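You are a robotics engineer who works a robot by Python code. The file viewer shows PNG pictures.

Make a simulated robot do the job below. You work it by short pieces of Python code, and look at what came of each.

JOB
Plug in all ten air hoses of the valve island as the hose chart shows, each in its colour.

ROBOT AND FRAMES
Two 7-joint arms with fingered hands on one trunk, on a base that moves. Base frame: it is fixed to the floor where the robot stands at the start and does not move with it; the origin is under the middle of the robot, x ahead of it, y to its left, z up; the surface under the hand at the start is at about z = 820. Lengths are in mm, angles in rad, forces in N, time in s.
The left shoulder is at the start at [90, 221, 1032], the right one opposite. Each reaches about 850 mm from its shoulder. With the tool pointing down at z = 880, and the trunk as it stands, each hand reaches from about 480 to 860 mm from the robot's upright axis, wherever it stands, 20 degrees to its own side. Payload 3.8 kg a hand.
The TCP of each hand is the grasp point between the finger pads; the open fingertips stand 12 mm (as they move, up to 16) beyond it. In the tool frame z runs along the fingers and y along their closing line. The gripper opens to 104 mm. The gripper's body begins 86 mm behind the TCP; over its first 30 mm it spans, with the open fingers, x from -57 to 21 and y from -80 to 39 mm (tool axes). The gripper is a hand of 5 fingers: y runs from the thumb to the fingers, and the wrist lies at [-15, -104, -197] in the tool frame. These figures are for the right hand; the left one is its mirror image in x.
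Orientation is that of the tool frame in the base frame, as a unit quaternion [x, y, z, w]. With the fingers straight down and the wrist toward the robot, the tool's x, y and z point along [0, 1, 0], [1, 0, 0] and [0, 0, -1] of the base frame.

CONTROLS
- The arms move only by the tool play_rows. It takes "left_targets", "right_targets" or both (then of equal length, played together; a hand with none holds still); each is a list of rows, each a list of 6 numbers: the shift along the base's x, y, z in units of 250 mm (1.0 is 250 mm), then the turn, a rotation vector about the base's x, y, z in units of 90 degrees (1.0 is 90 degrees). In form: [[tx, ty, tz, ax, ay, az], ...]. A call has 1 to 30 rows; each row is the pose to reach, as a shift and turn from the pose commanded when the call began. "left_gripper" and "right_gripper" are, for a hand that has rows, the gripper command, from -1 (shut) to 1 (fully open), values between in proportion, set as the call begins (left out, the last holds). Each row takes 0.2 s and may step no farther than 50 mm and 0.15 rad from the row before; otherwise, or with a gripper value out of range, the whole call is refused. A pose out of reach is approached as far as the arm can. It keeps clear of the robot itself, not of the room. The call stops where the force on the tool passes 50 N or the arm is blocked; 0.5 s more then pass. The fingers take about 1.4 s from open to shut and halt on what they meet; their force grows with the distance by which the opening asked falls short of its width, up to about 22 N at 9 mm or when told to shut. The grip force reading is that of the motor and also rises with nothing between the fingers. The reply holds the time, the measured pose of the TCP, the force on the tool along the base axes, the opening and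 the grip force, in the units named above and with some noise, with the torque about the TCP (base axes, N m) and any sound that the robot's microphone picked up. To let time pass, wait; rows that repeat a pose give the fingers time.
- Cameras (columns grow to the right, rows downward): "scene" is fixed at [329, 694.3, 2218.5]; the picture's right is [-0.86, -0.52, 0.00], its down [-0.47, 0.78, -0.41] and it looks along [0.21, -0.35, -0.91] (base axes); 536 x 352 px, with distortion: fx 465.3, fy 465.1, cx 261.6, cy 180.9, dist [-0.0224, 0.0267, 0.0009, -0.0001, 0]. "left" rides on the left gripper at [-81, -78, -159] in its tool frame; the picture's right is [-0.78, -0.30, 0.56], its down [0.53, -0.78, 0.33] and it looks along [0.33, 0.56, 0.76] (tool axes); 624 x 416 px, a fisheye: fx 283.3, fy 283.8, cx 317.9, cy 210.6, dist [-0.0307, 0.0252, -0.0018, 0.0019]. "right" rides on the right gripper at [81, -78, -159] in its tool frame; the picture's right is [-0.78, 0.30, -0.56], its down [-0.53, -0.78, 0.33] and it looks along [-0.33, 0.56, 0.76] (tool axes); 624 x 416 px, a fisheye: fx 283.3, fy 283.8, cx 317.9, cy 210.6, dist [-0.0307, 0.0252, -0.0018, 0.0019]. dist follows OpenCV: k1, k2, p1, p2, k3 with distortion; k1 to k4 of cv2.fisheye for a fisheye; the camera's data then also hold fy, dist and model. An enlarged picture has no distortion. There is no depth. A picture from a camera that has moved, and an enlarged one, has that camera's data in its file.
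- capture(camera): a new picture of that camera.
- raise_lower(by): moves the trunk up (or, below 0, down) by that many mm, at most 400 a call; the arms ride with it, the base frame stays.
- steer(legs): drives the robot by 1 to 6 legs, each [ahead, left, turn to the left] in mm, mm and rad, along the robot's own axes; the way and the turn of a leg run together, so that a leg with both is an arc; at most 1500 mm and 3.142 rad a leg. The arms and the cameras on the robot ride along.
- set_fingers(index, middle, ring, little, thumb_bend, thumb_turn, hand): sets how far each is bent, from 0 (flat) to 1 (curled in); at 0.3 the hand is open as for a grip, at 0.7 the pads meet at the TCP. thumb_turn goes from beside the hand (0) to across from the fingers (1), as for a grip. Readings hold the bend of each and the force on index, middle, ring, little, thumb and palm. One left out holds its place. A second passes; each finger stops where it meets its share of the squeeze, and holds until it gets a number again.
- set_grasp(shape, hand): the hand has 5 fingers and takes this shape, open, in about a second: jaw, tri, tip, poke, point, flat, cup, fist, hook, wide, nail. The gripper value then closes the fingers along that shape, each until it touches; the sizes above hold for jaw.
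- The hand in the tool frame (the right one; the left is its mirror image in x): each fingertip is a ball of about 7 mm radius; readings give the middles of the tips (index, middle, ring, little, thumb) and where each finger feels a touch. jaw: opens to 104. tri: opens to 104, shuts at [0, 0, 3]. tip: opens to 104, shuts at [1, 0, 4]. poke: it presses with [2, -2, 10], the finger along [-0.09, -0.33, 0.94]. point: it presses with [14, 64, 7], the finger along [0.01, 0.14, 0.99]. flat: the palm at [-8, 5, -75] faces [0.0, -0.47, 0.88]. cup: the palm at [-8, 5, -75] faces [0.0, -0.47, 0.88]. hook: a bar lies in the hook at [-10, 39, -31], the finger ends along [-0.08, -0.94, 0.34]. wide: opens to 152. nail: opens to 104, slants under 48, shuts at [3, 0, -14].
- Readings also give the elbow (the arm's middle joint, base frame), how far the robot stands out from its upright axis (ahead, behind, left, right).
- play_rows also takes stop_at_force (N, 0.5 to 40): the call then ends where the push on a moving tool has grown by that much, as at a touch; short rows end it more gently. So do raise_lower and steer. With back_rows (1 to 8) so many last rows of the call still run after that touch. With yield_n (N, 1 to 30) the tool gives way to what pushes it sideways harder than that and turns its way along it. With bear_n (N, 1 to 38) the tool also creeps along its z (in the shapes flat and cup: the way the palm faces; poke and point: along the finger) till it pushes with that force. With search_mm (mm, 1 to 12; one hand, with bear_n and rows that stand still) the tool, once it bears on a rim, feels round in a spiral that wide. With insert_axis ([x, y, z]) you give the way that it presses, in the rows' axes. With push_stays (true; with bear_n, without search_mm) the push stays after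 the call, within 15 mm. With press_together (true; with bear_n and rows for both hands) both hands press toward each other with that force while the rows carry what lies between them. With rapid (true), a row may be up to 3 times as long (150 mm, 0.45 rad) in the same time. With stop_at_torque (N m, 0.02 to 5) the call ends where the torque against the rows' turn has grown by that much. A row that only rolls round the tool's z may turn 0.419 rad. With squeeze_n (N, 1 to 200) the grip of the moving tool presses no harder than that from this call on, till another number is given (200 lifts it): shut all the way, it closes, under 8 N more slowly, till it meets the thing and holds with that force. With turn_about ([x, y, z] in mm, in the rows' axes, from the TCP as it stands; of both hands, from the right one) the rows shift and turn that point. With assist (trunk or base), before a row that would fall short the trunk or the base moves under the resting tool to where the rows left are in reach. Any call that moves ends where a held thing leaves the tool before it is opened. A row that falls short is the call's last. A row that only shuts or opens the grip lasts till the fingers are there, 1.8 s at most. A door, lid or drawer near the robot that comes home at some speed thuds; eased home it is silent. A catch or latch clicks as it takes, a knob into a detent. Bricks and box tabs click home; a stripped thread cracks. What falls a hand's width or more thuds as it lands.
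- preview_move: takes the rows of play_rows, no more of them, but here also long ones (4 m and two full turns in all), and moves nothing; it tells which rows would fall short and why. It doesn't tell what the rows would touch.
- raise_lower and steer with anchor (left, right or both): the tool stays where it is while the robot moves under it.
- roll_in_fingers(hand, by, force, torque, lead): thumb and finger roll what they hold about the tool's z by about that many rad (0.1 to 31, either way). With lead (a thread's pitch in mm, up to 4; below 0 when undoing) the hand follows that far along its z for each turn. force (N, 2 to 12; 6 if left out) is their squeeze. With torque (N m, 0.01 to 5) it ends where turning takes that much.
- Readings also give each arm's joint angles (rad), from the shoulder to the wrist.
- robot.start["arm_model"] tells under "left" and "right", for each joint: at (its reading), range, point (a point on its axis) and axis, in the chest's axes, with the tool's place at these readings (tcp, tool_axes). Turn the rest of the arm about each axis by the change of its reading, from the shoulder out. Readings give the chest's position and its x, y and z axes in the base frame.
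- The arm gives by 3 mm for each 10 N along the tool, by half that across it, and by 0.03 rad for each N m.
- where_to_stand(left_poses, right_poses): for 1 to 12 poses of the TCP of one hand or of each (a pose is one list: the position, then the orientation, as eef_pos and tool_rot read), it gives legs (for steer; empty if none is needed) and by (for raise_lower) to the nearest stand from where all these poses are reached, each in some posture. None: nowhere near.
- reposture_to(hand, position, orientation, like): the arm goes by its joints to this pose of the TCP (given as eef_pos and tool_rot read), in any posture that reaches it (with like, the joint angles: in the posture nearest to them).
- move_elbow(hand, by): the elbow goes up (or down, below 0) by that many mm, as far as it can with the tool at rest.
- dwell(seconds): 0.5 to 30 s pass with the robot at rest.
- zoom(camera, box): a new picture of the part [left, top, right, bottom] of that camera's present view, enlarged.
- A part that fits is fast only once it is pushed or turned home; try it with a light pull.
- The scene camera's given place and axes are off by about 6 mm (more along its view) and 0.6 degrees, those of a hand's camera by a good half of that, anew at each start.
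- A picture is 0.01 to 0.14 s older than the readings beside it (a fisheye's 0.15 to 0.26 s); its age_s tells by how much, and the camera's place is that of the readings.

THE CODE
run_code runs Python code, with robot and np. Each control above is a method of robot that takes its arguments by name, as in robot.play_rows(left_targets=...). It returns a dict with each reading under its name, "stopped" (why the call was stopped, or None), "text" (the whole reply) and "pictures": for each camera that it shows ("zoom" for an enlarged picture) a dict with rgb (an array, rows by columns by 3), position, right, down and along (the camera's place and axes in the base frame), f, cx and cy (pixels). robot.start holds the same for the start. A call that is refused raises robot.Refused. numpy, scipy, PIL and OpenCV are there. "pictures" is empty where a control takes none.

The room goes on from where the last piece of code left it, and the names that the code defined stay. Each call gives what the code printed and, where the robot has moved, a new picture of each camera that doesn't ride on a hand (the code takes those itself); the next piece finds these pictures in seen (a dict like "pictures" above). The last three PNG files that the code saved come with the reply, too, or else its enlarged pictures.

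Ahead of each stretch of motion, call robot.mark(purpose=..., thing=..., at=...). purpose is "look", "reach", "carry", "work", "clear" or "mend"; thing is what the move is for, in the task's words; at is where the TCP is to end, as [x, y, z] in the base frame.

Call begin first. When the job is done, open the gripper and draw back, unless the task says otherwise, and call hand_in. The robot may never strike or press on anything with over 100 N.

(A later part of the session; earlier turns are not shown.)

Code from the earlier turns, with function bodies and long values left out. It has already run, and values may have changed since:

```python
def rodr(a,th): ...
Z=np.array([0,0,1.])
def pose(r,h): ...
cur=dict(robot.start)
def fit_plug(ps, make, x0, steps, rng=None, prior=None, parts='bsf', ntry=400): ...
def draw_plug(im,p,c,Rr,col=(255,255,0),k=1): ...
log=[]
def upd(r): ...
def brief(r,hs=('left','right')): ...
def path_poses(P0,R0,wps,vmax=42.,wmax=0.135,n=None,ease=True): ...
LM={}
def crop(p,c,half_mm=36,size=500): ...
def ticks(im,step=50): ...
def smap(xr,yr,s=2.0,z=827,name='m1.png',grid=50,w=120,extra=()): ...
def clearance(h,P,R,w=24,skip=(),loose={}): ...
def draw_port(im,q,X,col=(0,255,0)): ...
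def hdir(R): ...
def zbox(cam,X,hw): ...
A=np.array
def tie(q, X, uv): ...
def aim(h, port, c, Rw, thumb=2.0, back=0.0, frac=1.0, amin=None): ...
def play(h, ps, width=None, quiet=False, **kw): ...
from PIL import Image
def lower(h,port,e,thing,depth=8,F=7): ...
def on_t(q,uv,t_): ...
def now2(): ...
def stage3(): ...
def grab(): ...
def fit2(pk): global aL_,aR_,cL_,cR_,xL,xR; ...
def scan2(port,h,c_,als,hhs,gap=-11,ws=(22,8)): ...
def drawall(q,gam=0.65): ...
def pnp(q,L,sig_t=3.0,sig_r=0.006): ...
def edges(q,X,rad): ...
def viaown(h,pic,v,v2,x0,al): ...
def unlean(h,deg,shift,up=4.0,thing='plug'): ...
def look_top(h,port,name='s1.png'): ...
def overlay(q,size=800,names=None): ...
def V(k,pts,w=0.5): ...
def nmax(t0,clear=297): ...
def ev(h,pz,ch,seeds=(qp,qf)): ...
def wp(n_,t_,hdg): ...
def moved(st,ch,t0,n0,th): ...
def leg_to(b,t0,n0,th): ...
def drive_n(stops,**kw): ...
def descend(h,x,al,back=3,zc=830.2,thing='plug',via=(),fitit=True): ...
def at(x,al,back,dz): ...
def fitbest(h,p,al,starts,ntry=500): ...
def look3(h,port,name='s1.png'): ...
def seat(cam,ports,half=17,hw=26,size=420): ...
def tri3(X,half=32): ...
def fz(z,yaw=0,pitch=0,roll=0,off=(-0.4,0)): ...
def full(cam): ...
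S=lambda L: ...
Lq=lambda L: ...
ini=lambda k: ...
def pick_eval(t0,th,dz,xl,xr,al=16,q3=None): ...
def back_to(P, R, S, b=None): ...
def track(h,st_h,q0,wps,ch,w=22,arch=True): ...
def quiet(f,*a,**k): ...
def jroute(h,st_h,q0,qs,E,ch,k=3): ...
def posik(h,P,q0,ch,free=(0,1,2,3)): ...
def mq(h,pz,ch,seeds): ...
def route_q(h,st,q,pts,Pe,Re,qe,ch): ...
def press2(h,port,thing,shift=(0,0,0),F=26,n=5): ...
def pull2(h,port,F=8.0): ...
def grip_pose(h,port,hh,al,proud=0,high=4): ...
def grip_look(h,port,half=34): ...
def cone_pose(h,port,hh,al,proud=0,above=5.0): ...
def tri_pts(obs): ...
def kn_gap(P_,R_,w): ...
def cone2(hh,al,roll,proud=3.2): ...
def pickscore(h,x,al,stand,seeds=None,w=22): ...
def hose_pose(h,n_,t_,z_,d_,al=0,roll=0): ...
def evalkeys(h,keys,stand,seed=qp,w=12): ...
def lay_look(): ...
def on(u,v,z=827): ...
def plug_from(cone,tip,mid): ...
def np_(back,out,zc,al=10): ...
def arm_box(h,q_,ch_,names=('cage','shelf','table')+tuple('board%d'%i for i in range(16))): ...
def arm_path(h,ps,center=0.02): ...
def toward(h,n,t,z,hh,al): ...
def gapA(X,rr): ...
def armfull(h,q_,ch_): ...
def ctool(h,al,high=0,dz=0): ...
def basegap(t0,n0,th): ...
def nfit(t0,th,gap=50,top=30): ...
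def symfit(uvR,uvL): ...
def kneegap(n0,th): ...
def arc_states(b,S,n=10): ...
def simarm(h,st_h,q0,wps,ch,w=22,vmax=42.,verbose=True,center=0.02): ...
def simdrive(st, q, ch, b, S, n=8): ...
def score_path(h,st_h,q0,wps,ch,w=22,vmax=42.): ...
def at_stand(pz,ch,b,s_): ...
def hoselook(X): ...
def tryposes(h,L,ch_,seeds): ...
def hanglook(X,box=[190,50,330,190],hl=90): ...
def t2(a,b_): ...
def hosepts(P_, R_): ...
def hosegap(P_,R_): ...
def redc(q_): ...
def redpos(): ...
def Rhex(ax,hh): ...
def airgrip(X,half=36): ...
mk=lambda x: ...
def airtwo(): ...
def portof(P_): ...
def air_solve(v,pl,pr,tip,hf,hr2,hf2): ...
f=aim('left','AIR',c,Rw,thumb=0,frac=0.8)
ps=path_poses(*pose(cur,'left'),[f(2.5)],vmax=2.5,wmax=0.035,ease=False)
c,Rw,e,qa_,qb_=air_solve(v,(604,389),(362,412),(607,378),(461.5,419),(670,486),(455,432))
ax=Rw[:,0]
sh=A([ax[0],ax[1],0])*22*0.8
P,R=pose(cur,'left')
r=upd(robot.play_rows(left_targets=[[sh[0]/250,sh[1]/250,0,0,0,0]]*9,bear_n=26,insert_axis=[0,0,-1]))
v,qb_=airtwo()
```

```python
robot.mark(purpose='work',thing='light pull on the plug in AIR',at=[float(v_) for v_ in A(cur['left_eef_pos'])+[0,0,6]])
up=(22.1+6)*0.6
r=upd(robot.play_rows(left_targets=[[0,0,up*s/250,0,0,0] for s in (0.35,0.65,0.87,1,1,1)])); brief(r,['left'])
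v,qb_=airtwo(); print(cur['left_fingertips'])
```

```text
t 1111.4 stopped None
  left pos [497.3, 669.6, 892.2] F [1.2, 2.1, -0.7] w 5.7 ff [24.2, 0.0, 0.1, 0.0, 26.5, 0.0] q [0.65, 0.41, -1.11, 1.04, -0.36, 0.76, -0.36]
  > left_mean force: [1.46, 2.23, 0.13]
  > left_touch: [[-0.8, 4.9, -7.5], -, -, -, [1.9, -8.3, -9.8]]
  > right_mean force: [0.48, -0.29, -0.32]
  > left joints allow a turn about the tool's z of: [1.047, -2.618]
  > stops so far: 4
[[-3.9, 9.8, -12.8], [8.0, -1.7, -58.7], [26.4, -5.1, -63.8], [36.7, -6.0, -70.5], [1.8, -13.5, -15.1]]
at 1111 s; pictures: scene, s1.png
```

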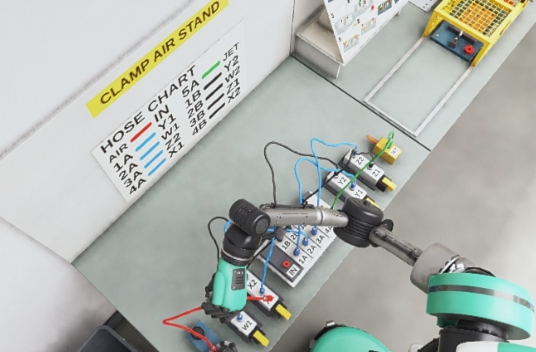

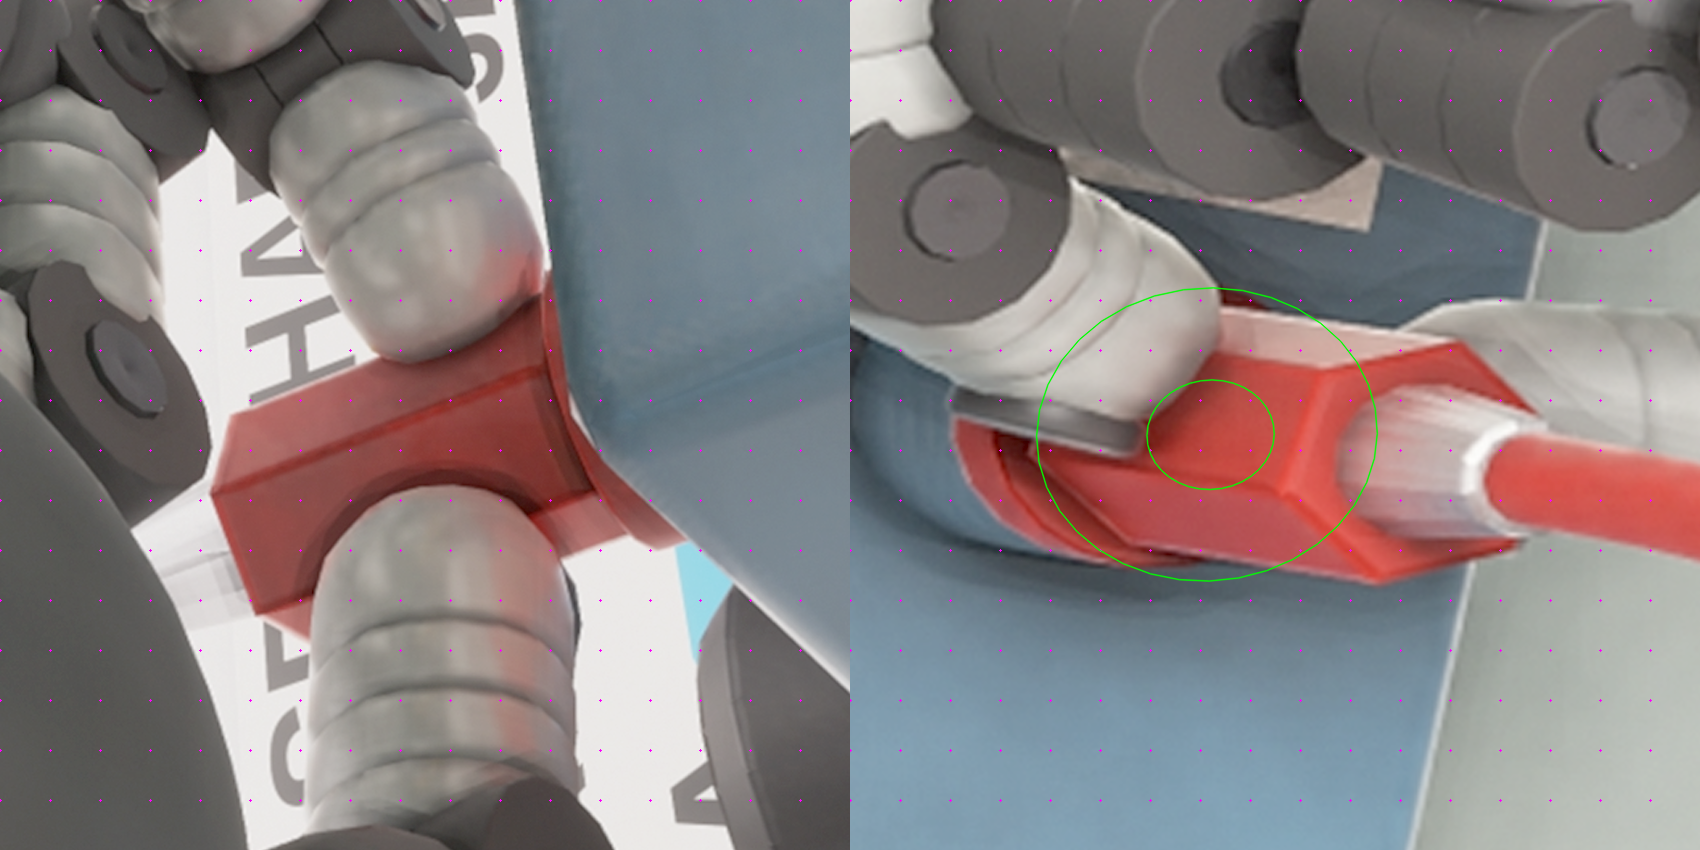

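```python
v0=v
r=upd(robot.play_rows(left_targets=[[0,0,z/250,0,0,0] for z in (1.8,3.4,4.6,4.6,4.6)])); brief(r,['left'])
v,qb_=airtwo(); print(cur['left_fingertips'])
```

```text
t 1112.5 stopped None
  left pos [498.1, 669.0, 897.8] F [1.5, 2.5, -2.6] w 5.5 ff [20.1, 0.0, 0.0, 0.1, 23.6, 0.0] q [0.65, 0.42, -1.11, 1.06, -0.36, 0.76, -0.35]
  > left_mean force: [1.69, 2.98, -1.76]
  > left_touch: [[-1.8, 4.9, -8.8], -, -, -, [-3.8, -9.4, -8.2]]
  > right_mean force: [-0.04, 0.18, -0.48]
  > left joints allow a turn about the tool's z of: [1.047, -2.618]
  > stops so far: 4
[[-4.8, 9.1, -13.0], [8.0, -1.7, -58.7], [26.4, -5.1, -63.8], [36.7, -6.0, -70.5], [-0.8, -13.0, -15.0]]
at 1113 s; pictures: scene, s1.png
```

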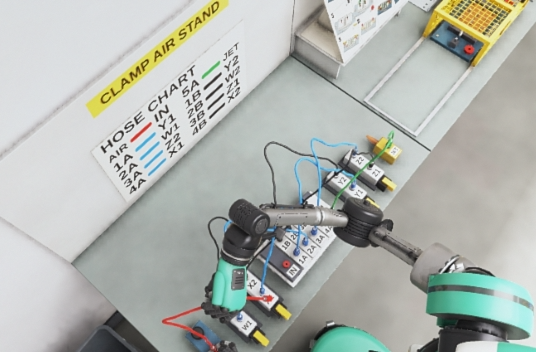

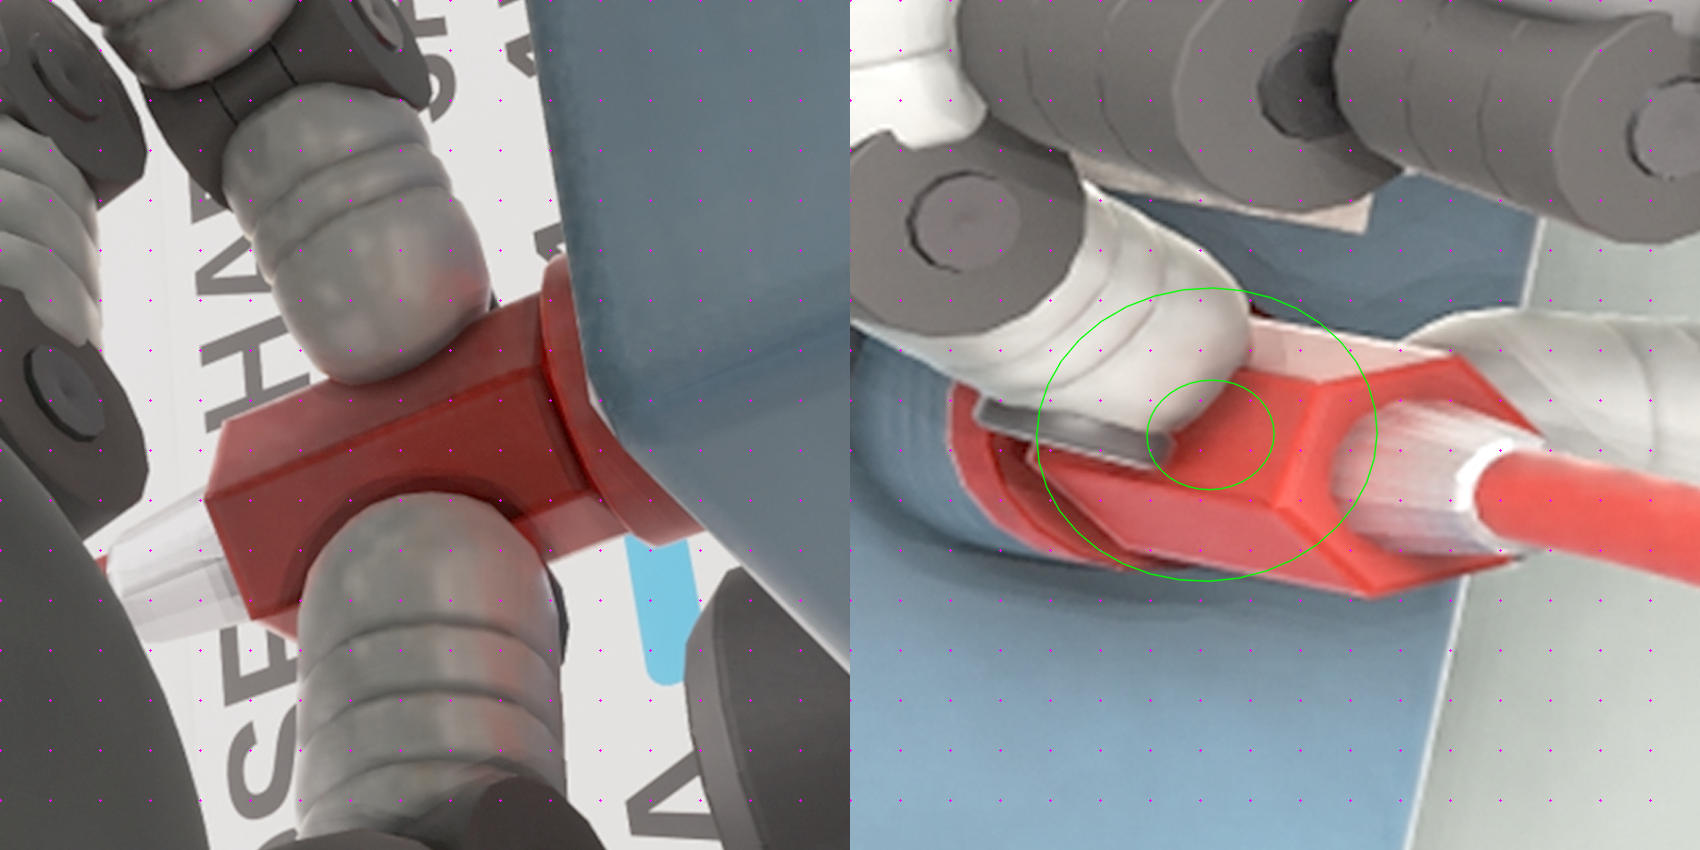

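```python
r=upd(robot.play_rows(left_targets=[[0,0,z/250,0,0,0] for z in (1.4,2.6,3.2,3.2,3.2)])); brief(r,['left'])
v,qb_=airtwo(); print(cur['left_fingertips'])
```

```text
t 1113.9 stopped None
  left pos [497.8, 668.5, 903.0] F [0.6, -1.1, 0.8] w 6.0 ff [21.8, 0.0, 0.1, 0.1, 22.2, 0.0] q [0.65, 0.43, -1.11, 1.08, -0.36, 0.74, -0.34]
  > left_mean force: [0.79, 0.27, 0.76]
  > left_touch: [[-0.8, 5.9, -8.4], -, -, -, [0.4, -8.3, -10.7]]
  > right_mean force: [-0.05, 0.12, -0.38]
  > left joints allow a turn about the tool's z of: [1.047, -2.618]
  > heard: pop
  > stops so far: 4
[[-4.0, 10.9, -13.1], [8.0, -1.7, -58.7], [26.4, -5.1, -63.8], [36.7, -6.0, -70.5], [3.0, -12.2, -16.5]]
at 1115 s; pictures: scene, s1.png
```

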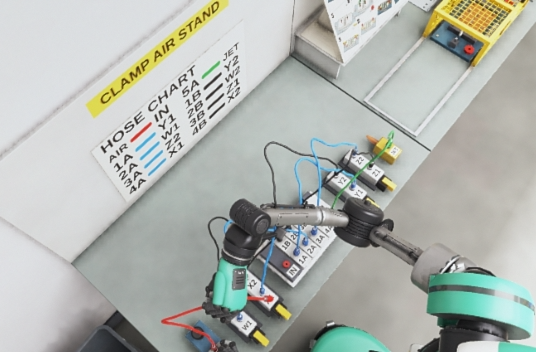

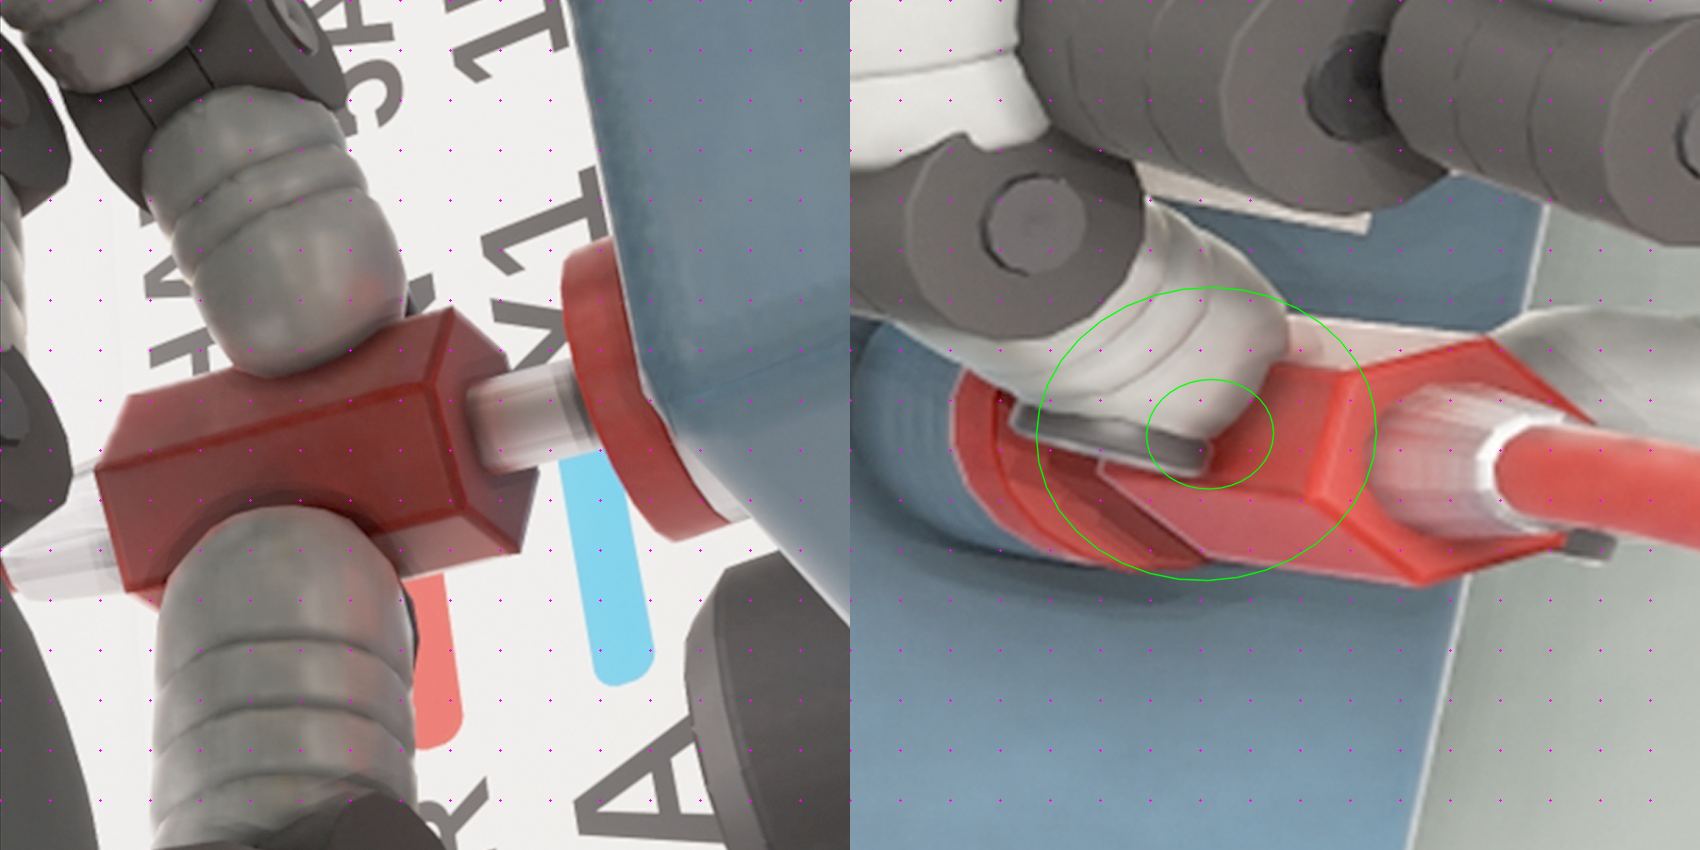

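```python
qa0=tie(v0[0],LM['AIR'],(602,411))[0]; qb0=tie(v0[1],LM['AIR'],(318,420))[0]
pts=[(qb0,(-12,0,0),A([569,462.])),(qb0,(12,0,0),A([319,422.]))]
R0=Rhex(-Z,-12); c0=LM['AIR']+[0,0,12.3]
x,s=fit_plug([qa0,qb0],mk,np.zeros(6),[.4,.4,.5,1,1,2],rng=(1,1,2.5,4,4,10),prior=lambda x:0.002*((x/A([1,1,3,4,4,15]))**2).sum(),ntry=1500)
c2_,R2_=mk(x); print(x.round(1),s,'hex bottom over ring',round((c2_+12*R2_[:,0])[2]-LM['AIR'][2],2))
ims=[]
for q2 in (qa0,qb0):
    im=(255*(q2['rgb']/255.)**0.65).astype(np.uint8); draw_plug(im,q2,c2_,R2_); draw_port(im,q2,LM['AIR']); ims.append(im)
Image.fromarray(np.hstack(ims)).save('s1.png')
for r_ in log[-12:]: print(r_['time'],r_['left_eef_pos'],r_['left_ft_force'],r_.get('left_ft_torque'),r_['right_eef_pos'],r_['right_ft_force'],r_.get('base_pose') or '',r_['trunk travel left (down, up)'])
print(log[-1].keys()); print(clearance('left',*pose(cur,'left'),8)[:5])
```

```text
[ 0.1 -0.2 -0.5  1.5  0.8  6.2] 0.2754511114691105 hex bottom over ring -0.18
1097.4 [499.2, 668.9, 892.9] [-4.2, -0.2, 16.2] None [498.0, 616.5, 1243.2] [0.2, 0.0, 0.3]  [-366.0, 91.0]
1098.7 [498.9, 670.1, 896.5] [-1.1, -2.0, -0.2] None [500.5, 616.9, 1241.4] [-0.2, 0.7, -0.4]  [-366.0, 91.0]
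1099.9 [499.8, 671.2, 901.0] [-2.4, -1.1, -4.3] None [500.7, 617.0, 1241.0] [-0.4, 1.2, -0.3]  [-366.0, 91.0]
1101.0 [501.7, 669.3, 907.0] [-0.5, 0.0, 2.1] None [500.1, 617.1, 1241.1] [0.5, 0.2, -0.8]  [-366.0, 91.0]
1102.7 [500.8, 669.9, 913.4] [-0.1, 0.4, -0.2] None [500.5, 617.3, 1242.1] [0.2, -0.4, -0.4]  [-366.0, 91.0]
1103.8 [497.6, 670.0, 908.7] [0.0, -0.1, -0.8] None [500.5, 617.3, 1242.1] [-1.3, 0.0, -0.4]  [-366.0, 91.0]
1105.3 [499.4, 669.6, 909.0] [-0.2, -0.1, 0.6] None [500.5, 617.3, 1242.1] [0.6, -0.2, -0.6]  [-366.0, 91.0]
1106.9 [499.7, 666.9, 905.1] [0.9, 0.8, 0.6] None [500.5, 617.3, 1242.0] [-0.4, 0.6, -0.9]  [-365.0, 91.0]
1110.1 [498.9, 669.0, 888.9] [-1.4, 4.4, 22.1] None [496.9, 617.1, 1243.0] [0.0, -0.2, -0.3]  [-365.0, 91.0]
1111.4 [497.3, 669.6, 892.2] [1.2, 2.1, -0.7] None [501.0, 615.9, 1241.4] [0.1, -0.9, -0.8]  [-365.0, 91.0]
1112.5 [498.1, 669.0, 897.8] [1.5, 2.5, -2.6] None [501.5, 615.8, 1241.0] [-0.5, 1.2, -1.3]  [-365.0, 91.0]
1113.9 [497.8, 668.5, 903.0] [0.6, -1.1, 0.8] None [500.8, 616.0, 1241.5] [0.4, 0.5, 0.1]  [-365.0, 91.0]
dict_keys(['stopped', 'text', 'time', 'left_eef_pos', 'left_tool_rot', 'left_ft_force', 'left_mean force', 'left_torque', 'left_gripper_width', 'left_finger_force', 'left_shape', 'left_bend', 'left_finger forces', 'left_fingertips', 'left_touch', 'left_joint angles', 'left_elbow', 'right_eef_pos', 'right_tool_rot', 'right_ft_force', 'right_mean force', 'right_torque', 'right_gripper_width', 'right_finger_force', 'right_shape', 'right_bend', 'right_finger forces', 'right_fingertips', 'right_joint angles', 'right_elbow', "left joints allow a turn about the tool's z of", 'trunk travel left (down, up)', 'robot x, y, heading', 'stands out', 'chest position', 'chest axes', 'heard', 'stops so far'])
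[(9.3, 'cAIR', 'thumb'), (17.1, 'table', 'cam'), (18.3, 'AIR', 'thumb'), (43.1, 'knob', 'thumb'), (52.8, 'W', 'idx')]
at 1115 s; pictures: s1.png
```

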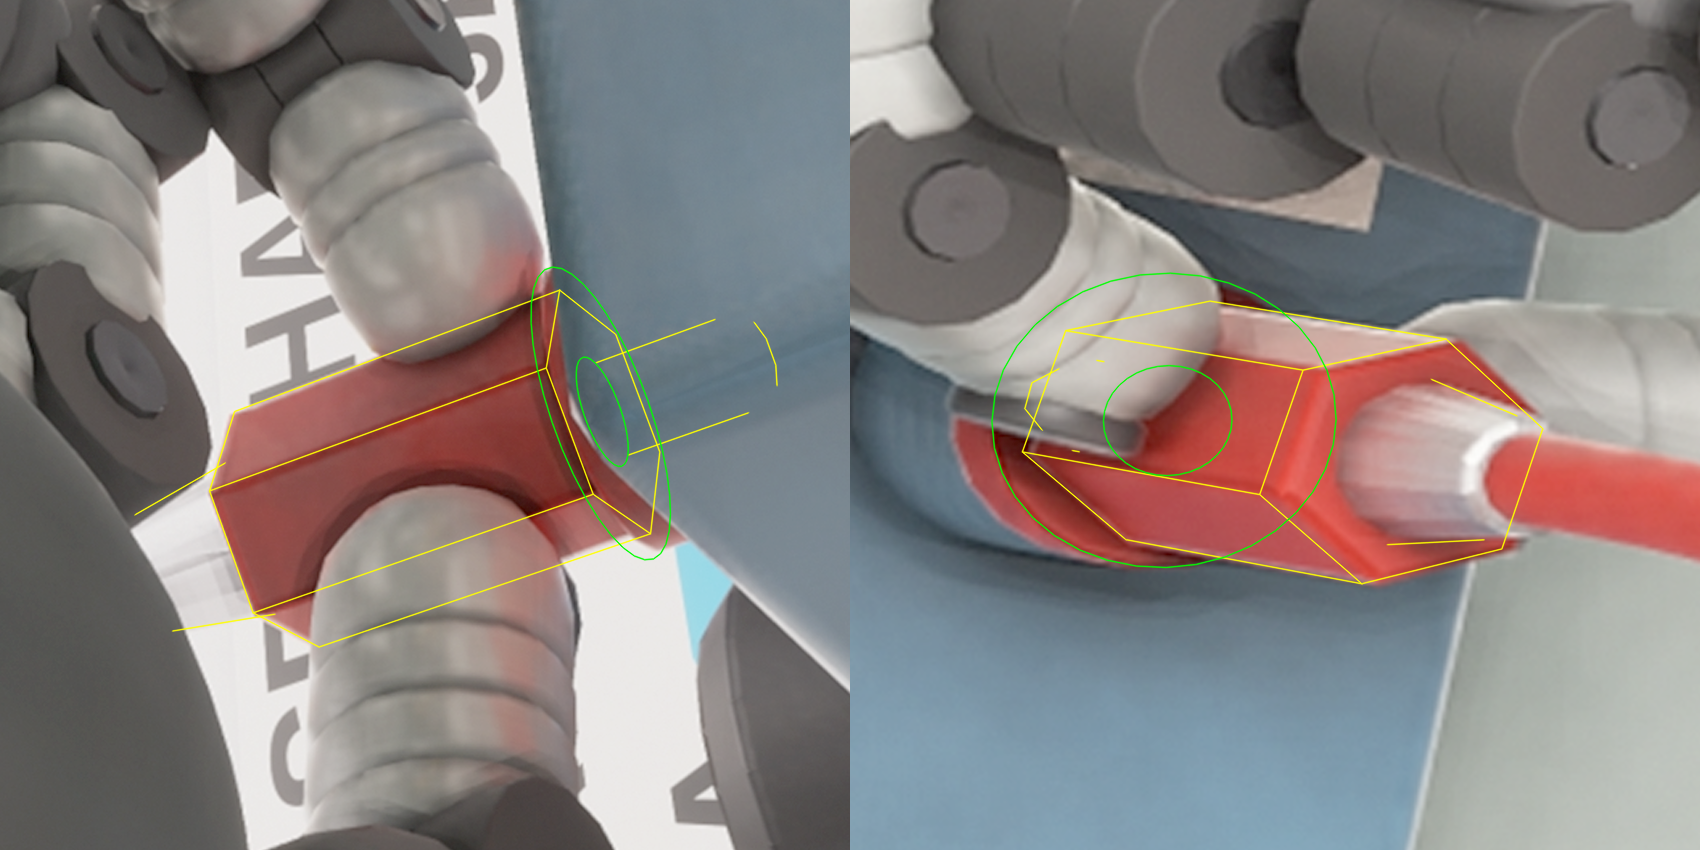

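```python
robot.mark(purpose='mend',thing='red hose plug came free of AIR: lift clear and press again',at=[float(v_) for v_ in A(cur['left_eef_pos'])+[0,0,-7]])
r=upd(robot.play_rows(left_targets=[[0,0,z/250,0,0,0] for z in (4,10,16,18,18)])); brief(r,['left']); print(cur['left_fingertips'])
X=LM['AIR']+[0,0,20]; v=[crop(zbox('left',X,55),X,34,850),crop(zbox('right',X,30),X,34,850)]
Image.fromarray(np.hstack([ticks((255*(q_['rgb']/255.)**0.65).astype(np.uint8)) for q_ in v])).save('s1.png')
```

```text
t 1116.2 stopped None
  left pos [499.4, 667.9, 920.1] F [-0.6, 0.1, 0.3] w 6.2 ff [23.0, 0.0, 0.1, 0.0, 22.3, 0.0] q [0.66, 0.47, -1.12, 1.17, -0.37, 0.7, -0.3]
  > left_touch: [[0.3, 6.2, -8.6], -, -, -, [1.9, -8.3, -10.1]]
  > left joints allow a turn about the tool's z of: [1.047, -2.443]
  > stops so far: 4
[[-2.7, 10.2, -13.2], [8.0, -1.7, -58.7], [26.4, -5.1, -63.8], [36.7, -6.0, -70.5], [3.9, -12.3, -16.1]]
at 1116 s; pictures: scene, s1.png
```

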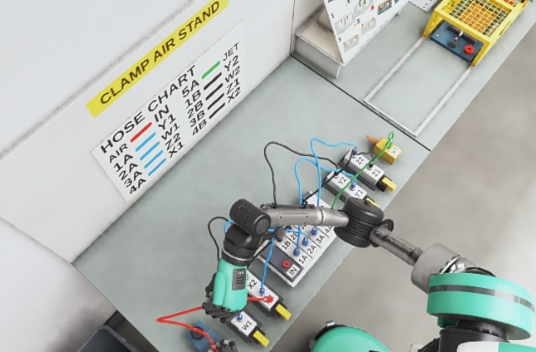

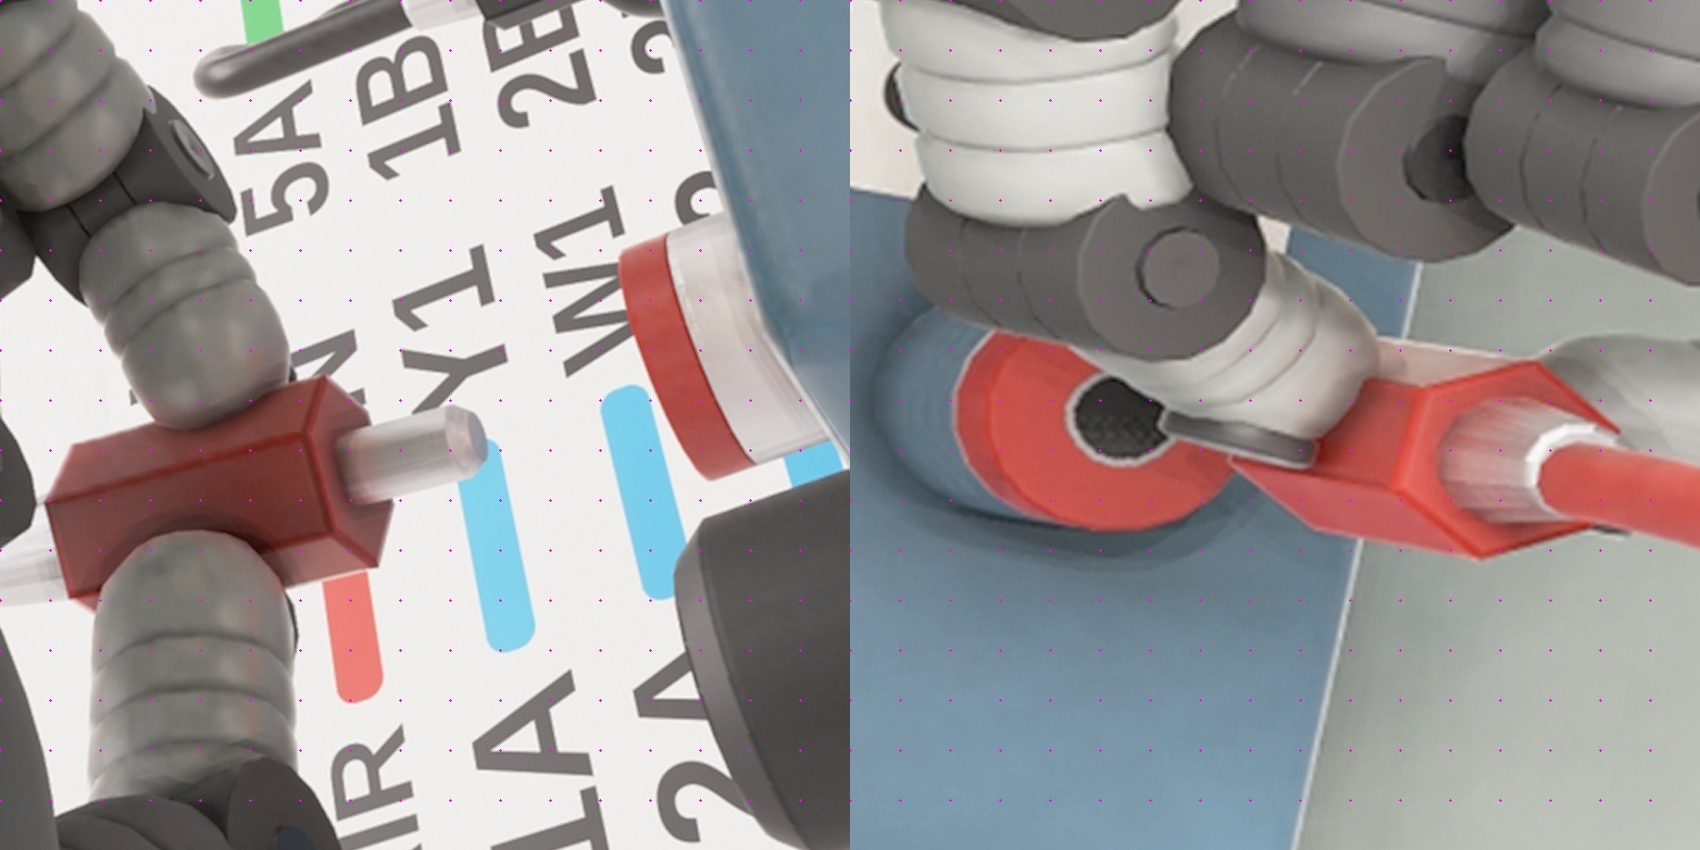

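```python
c,Rw,e,qa_,qb_=air_solve(v,(665,368),(269,416),(477,437),(351.5,472),(660,460),(493,429))
f=aim('left','AIR',c,Rw,thumb=0,frac=0.4); print(clearance('left',*f(-16),10,skip=('AIR',))[:2])
ps=path_poses(*pose(cur,'left'),[f(2.5)],vmax=4,wmax=0.03,ease=False)
robot.mark(purpose='work',thing='red hose plug into AIR',at=[float(v_) for v_ in f(-11)[0]])
r=play('left',ps+[ps[-1]],stop_at_force=5)
v,qb_=airtwo(); print(cur['left_fingertips'])
```

```text
res [-0.2  0.4  0.1  0.3  0.1  0.1 -0.6 -0.4]
(np.float64(2.5), np.float64(-5.6)) [-2.1  1.  15.5] axis tool [-0.97 -0.23  0.11]
[(10.8, 'table', 'cam'), (39.1, 'knob', 'thumb')]
t 1117.3 stopped None
  left pos [497.2, 667.9, 907.5] F [-0.6, 0.6, 0.4] w 6.1 ff [22.9, 0.0, 0.0, 0.1, 22.3, 0.1] q [0.64, 0.42, -1.09, 1.06, -0.34, 0.78, -0.34]
  > left_touch: [[0.3, 5.8, -7.6], -, -, -, [0.7, -8.0, -10.3]]
  > left joints allow a turn about the tool's z of: [1.047, -2.618]
  > stops so far: 4
[[-2.7, 10.2, -13.2], [8.0, -1.7, -58.7], [26.4, -5.1, -63.8], [36.7, -6.0, -70.5], [3.9, -12.3, -16.1]]
at 1117 s; pictures: scene, s1.png
```

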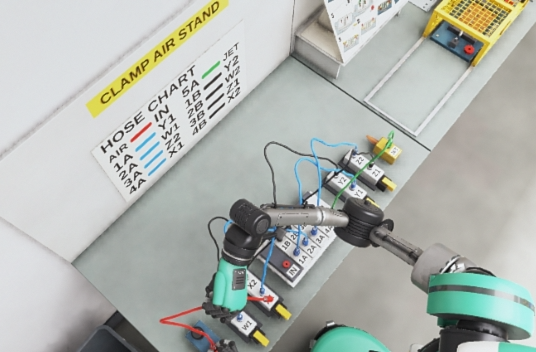

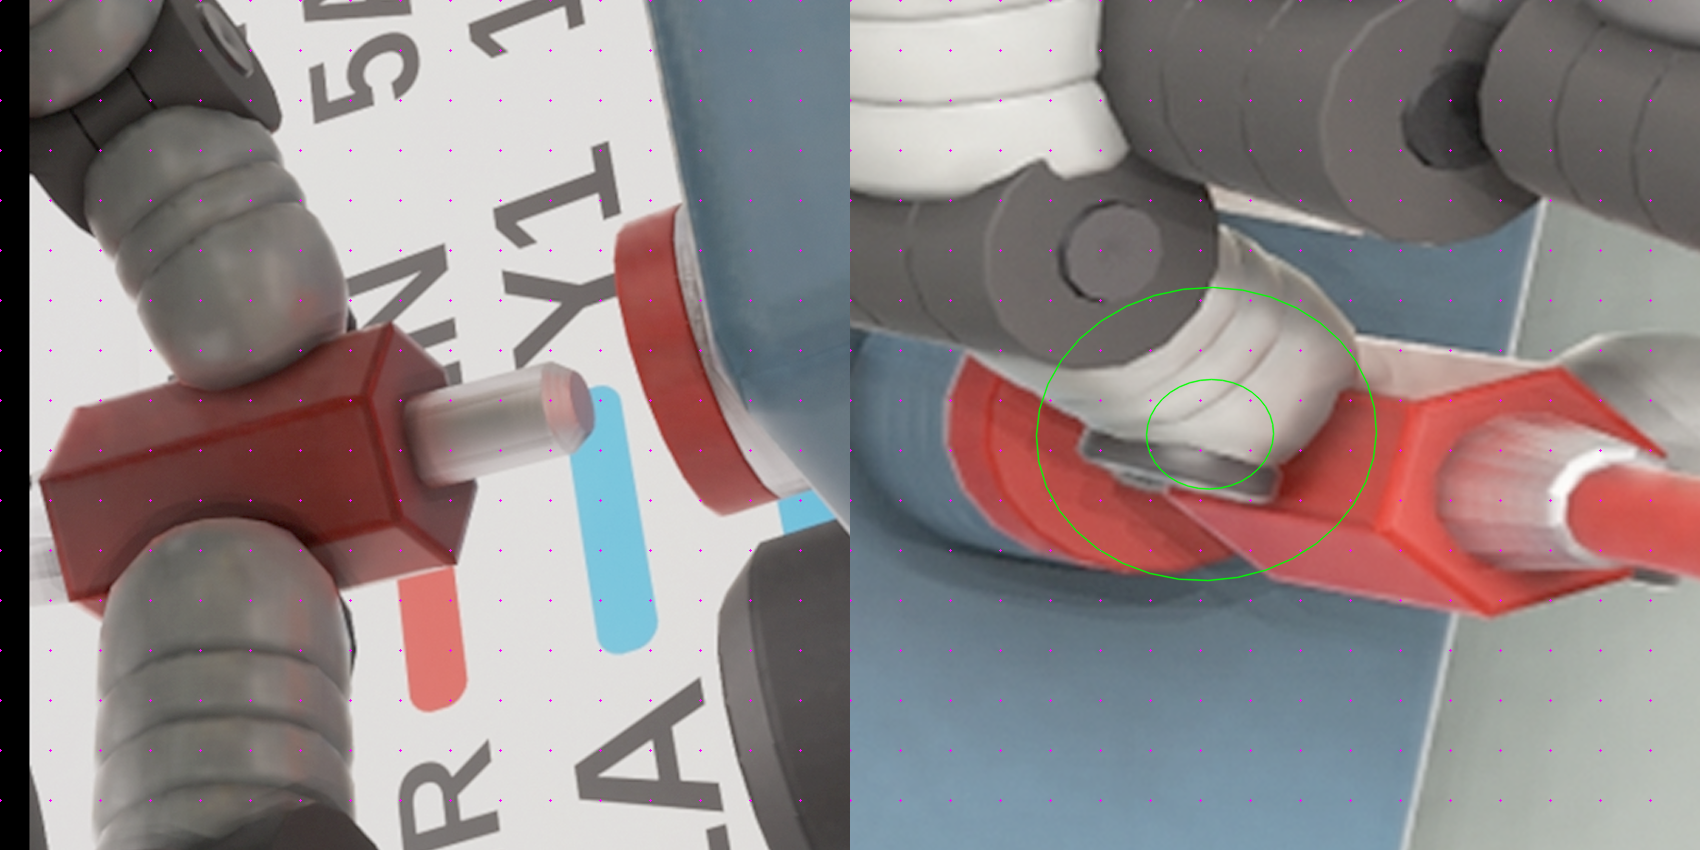

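```python
c,Rw,e,qa_,qb_=air_solve(v,(671.5,372),(303,430),(580,402),(423.5,443.5),(676.5,492),(458.5,454))
assert np.hypot(e[0],e[1])<2.5
P,R=pose(cur,'left'); s_=A([-e[0],-e[1],0]); ax=Rw[:,0]; sh=A([ax[0],ax[1],0])*22
Qp=lambda a:rodr(np.cross(Z,hdir(R)),np.radians(a))
ps=[(P+s_-[0,0,e[2]-1.5],R),(P+s_-[0,0,e[2]+1],R),(P+s_+sh*0.3-[0,0,e[2]+3],R),(P+s_+sh*0.7-[0,0,e[2]+5],R),(P+s_+sh-[0,0,e[2]+7],R)]
r=play('left',ps,stop_at_force=7)
v,qb_=airtwo(); print(cur['left_fingertips'])
```

```text
res [ 0.1  0.   0.1 -1.1  0.   0.   0.7  0.5]
(np.float64(1.6), np.float64(-5.1)) [-0.   0.   6.2] axis tool [-0.96 -0.26  0.11]
t 1119.1 stopped stopped in row 5 (left hand): the force on the tool changed by as much as was asked; the commanded pose now lies on the row's line, as far along as the tool got
  left pos [500.6, 667.1, 898.6] F [-1.0, -2.7, 2.3] w 6.1 ff [24.1, 0.0, 0.1, 0.0, 20.4, 0.0] q [0.64, 0.39, -1.08, 1.02, -0.35, 0.8, -0.36]
  > left_touch: [[-0.4, 5.9, -7.8], -, -, -, [2.5, -6.8, -10.6]]
  > left joints allow a turn about the tool's z of: [1.047, -2.618]
  > stops so far: 4
  > stopped in row 5 (left hand): the force on the tool changed by as much as was asked; the commanded pose now lies on the row's line, as far along as the tool got
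[[-2.7, 10.2, -13.2], [8.0, -1.7, -58.7], [26.4, -5.1, -63.8], [36.7, -6.0, -70.5], [6.3, -11.7, -15.1]]
at 1119 s; pictures: scene, s1.png
```

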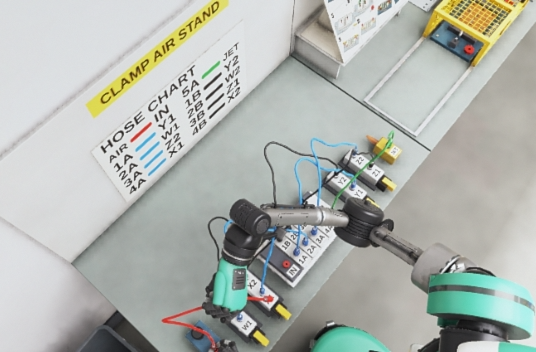

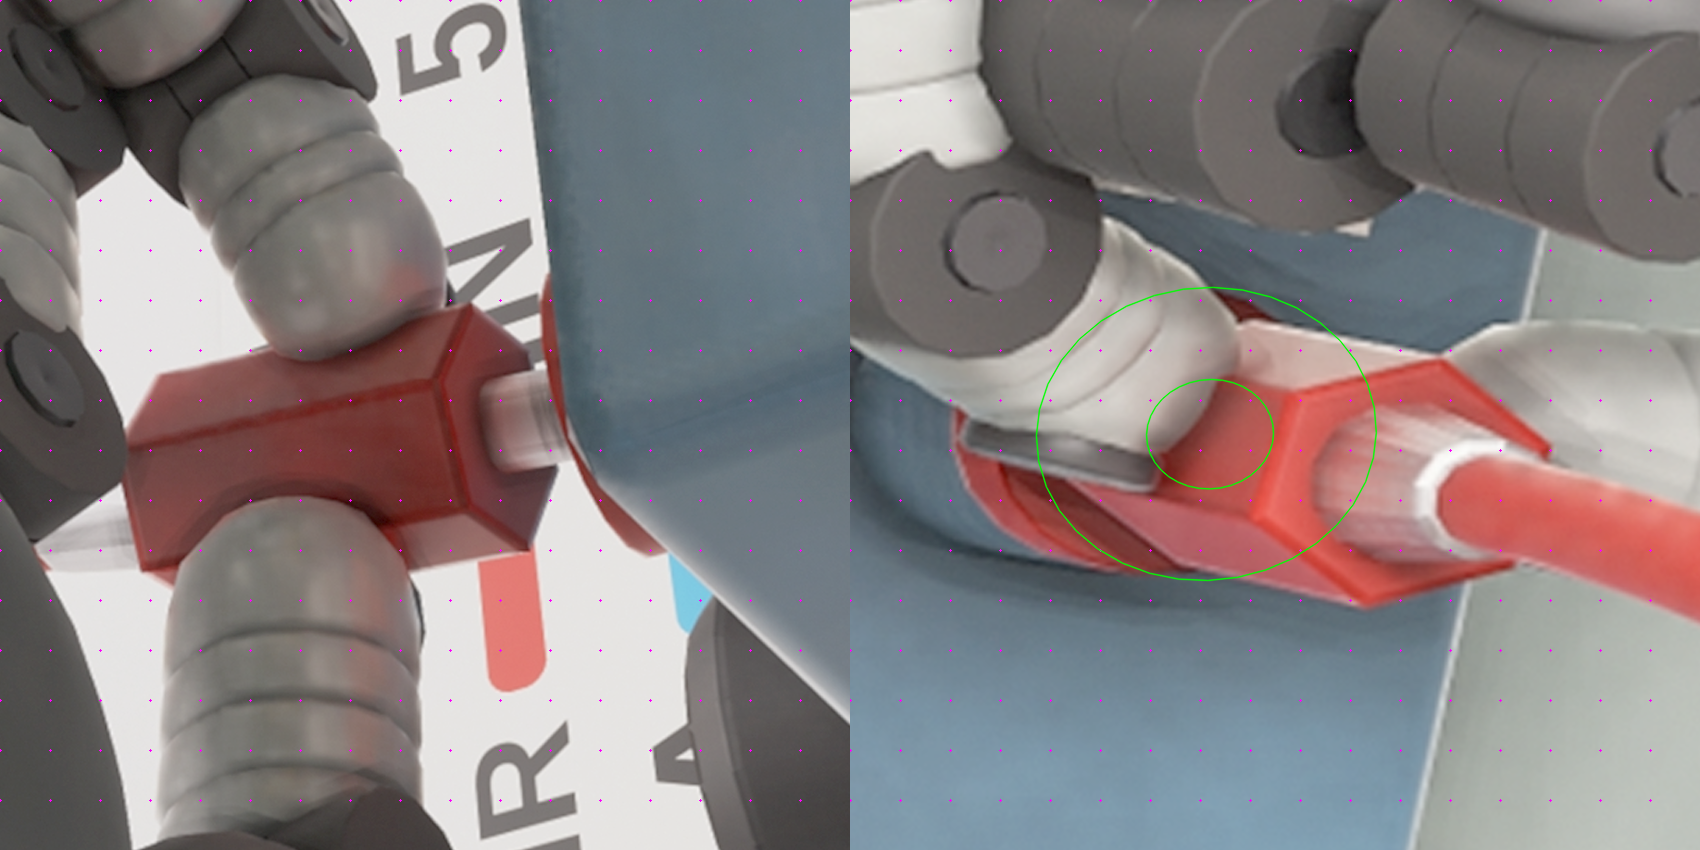

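```python
P,R=pose(cur,'left'); d=hdir(R); lft=np.cross(Z,d)
pin=P+R@A([1.5,-1,-9.5]); Q=rodr(lft,np.radians(7)); sh=lft*3.6-d*0.8
tgt=(pin+sh+Q@(P-pin),Q@R); print((Q@R)[:,2],R[:,2])
ps=path_poses(P,R,[tgt],n=4,ease=False)
r=play('left',ps+[ps[-1]],stop_at_force=8)
v,qb_=airtwo(); print(cur['left_fingertips'])
```

```text
[ 0.90477831 -0.33891654 -0.25789878] [ 0.92746703 -0.3474154  -0.1382297 ]
t 1120.3 stopped None
  left pos [500.9, 670.4, 899.6] F [0.5, -5.7, 1.2] w 6.0 ff [23.8, 0.0, 0.0, 0.0, 18.9, 0.0] q [0.7, 0.45, -1.17, 1.1, -0.38, 0.7, -0.19]
  > left_touch: [[0.0, 6.3, -8.9], -, -, -, [2.8, -6.5, -10.8]]
  > left joints allow a turn about the tool's z of: [1.222, -2.443]
  > stops so far: 4
[[-3.2, 10.1, -12.4], [8.0, -1.7, -58.7], [26.4, -5.1, -63.8], [36.7, -6.0, -70.5], [3.3, -11.8, -16.1]]
at 1120 s; pictures: scene, s1.png
```

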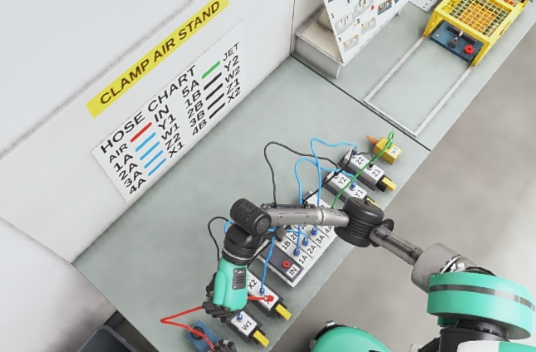

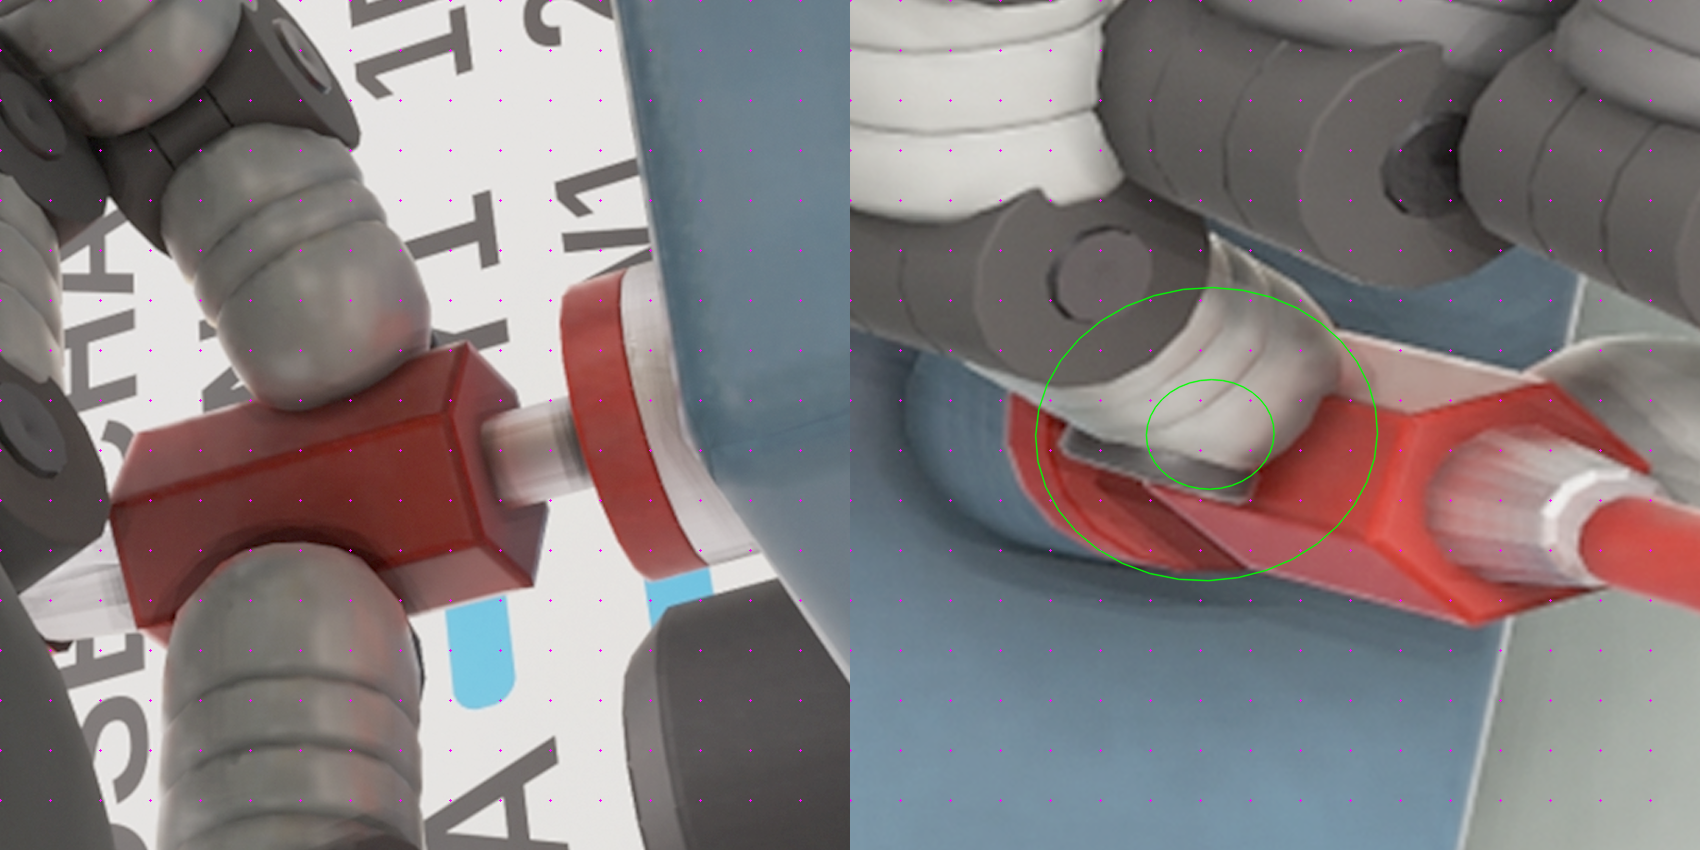

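```python
ts,im=smap((470,620),(560,720),s=5,name=None); Image.fromarray(im).save('s1.png')
print([ (r_['time'],r_['robot x, y, heading'],r_['chest position']) for r_ in log[-14:]])
```

```text
[(1099.9, [-24.3, 547.0, 0.29], [-48.2, 539.0, 1294.2]), (1101.0, [-24.3, 547.0, 0.29], [-49.0, 539.0, 1294.3]), (1102.7, [-24.3, 547.0, 0.29], [-48.8, 537.5, 1294.8]), (1103.8, [-24.3, 547.0, 0.29], [-48.7, 537.5, 1294.8]), (1105.3, [-24.3, 547.0, 0.29], [-48.7, 537.5, 1294.8]), (1106.9, [-24.3, 547.0, 0.29], [-48.7, 537.5, 1294.7]), (1110.1, [-24.3, 547.0, 0.29], [-52.5, 538.5, 1294.6]), (1111.4, [-24.3, 547.0, 0.29], [-47.7, 538.5, 1294.8]), (1112.5, [-24.3, 547.0, 0.29], [-47.3, 538.5, 1294.9]), (1113.9, [-24.3, 547.0, 0.29], [-48.2, 537.4, 1294.5]), (1116.2, [-24.3, 547.0, 0.29], [-48.7, 537.5, 1294.5]), (1117.3, [-24.3, 547.0, 0.29], [-48.6, 537.3, 1294.5]), (1119.1, [-24.3, 547.0, 0.29], [-49.7, 536.9, 1293.7]), (1120.3, [-24.3, 546.9, 0.29], [-49.9, 537.3, 1295.2])]
at 1120 s; pictures: s1.png
```

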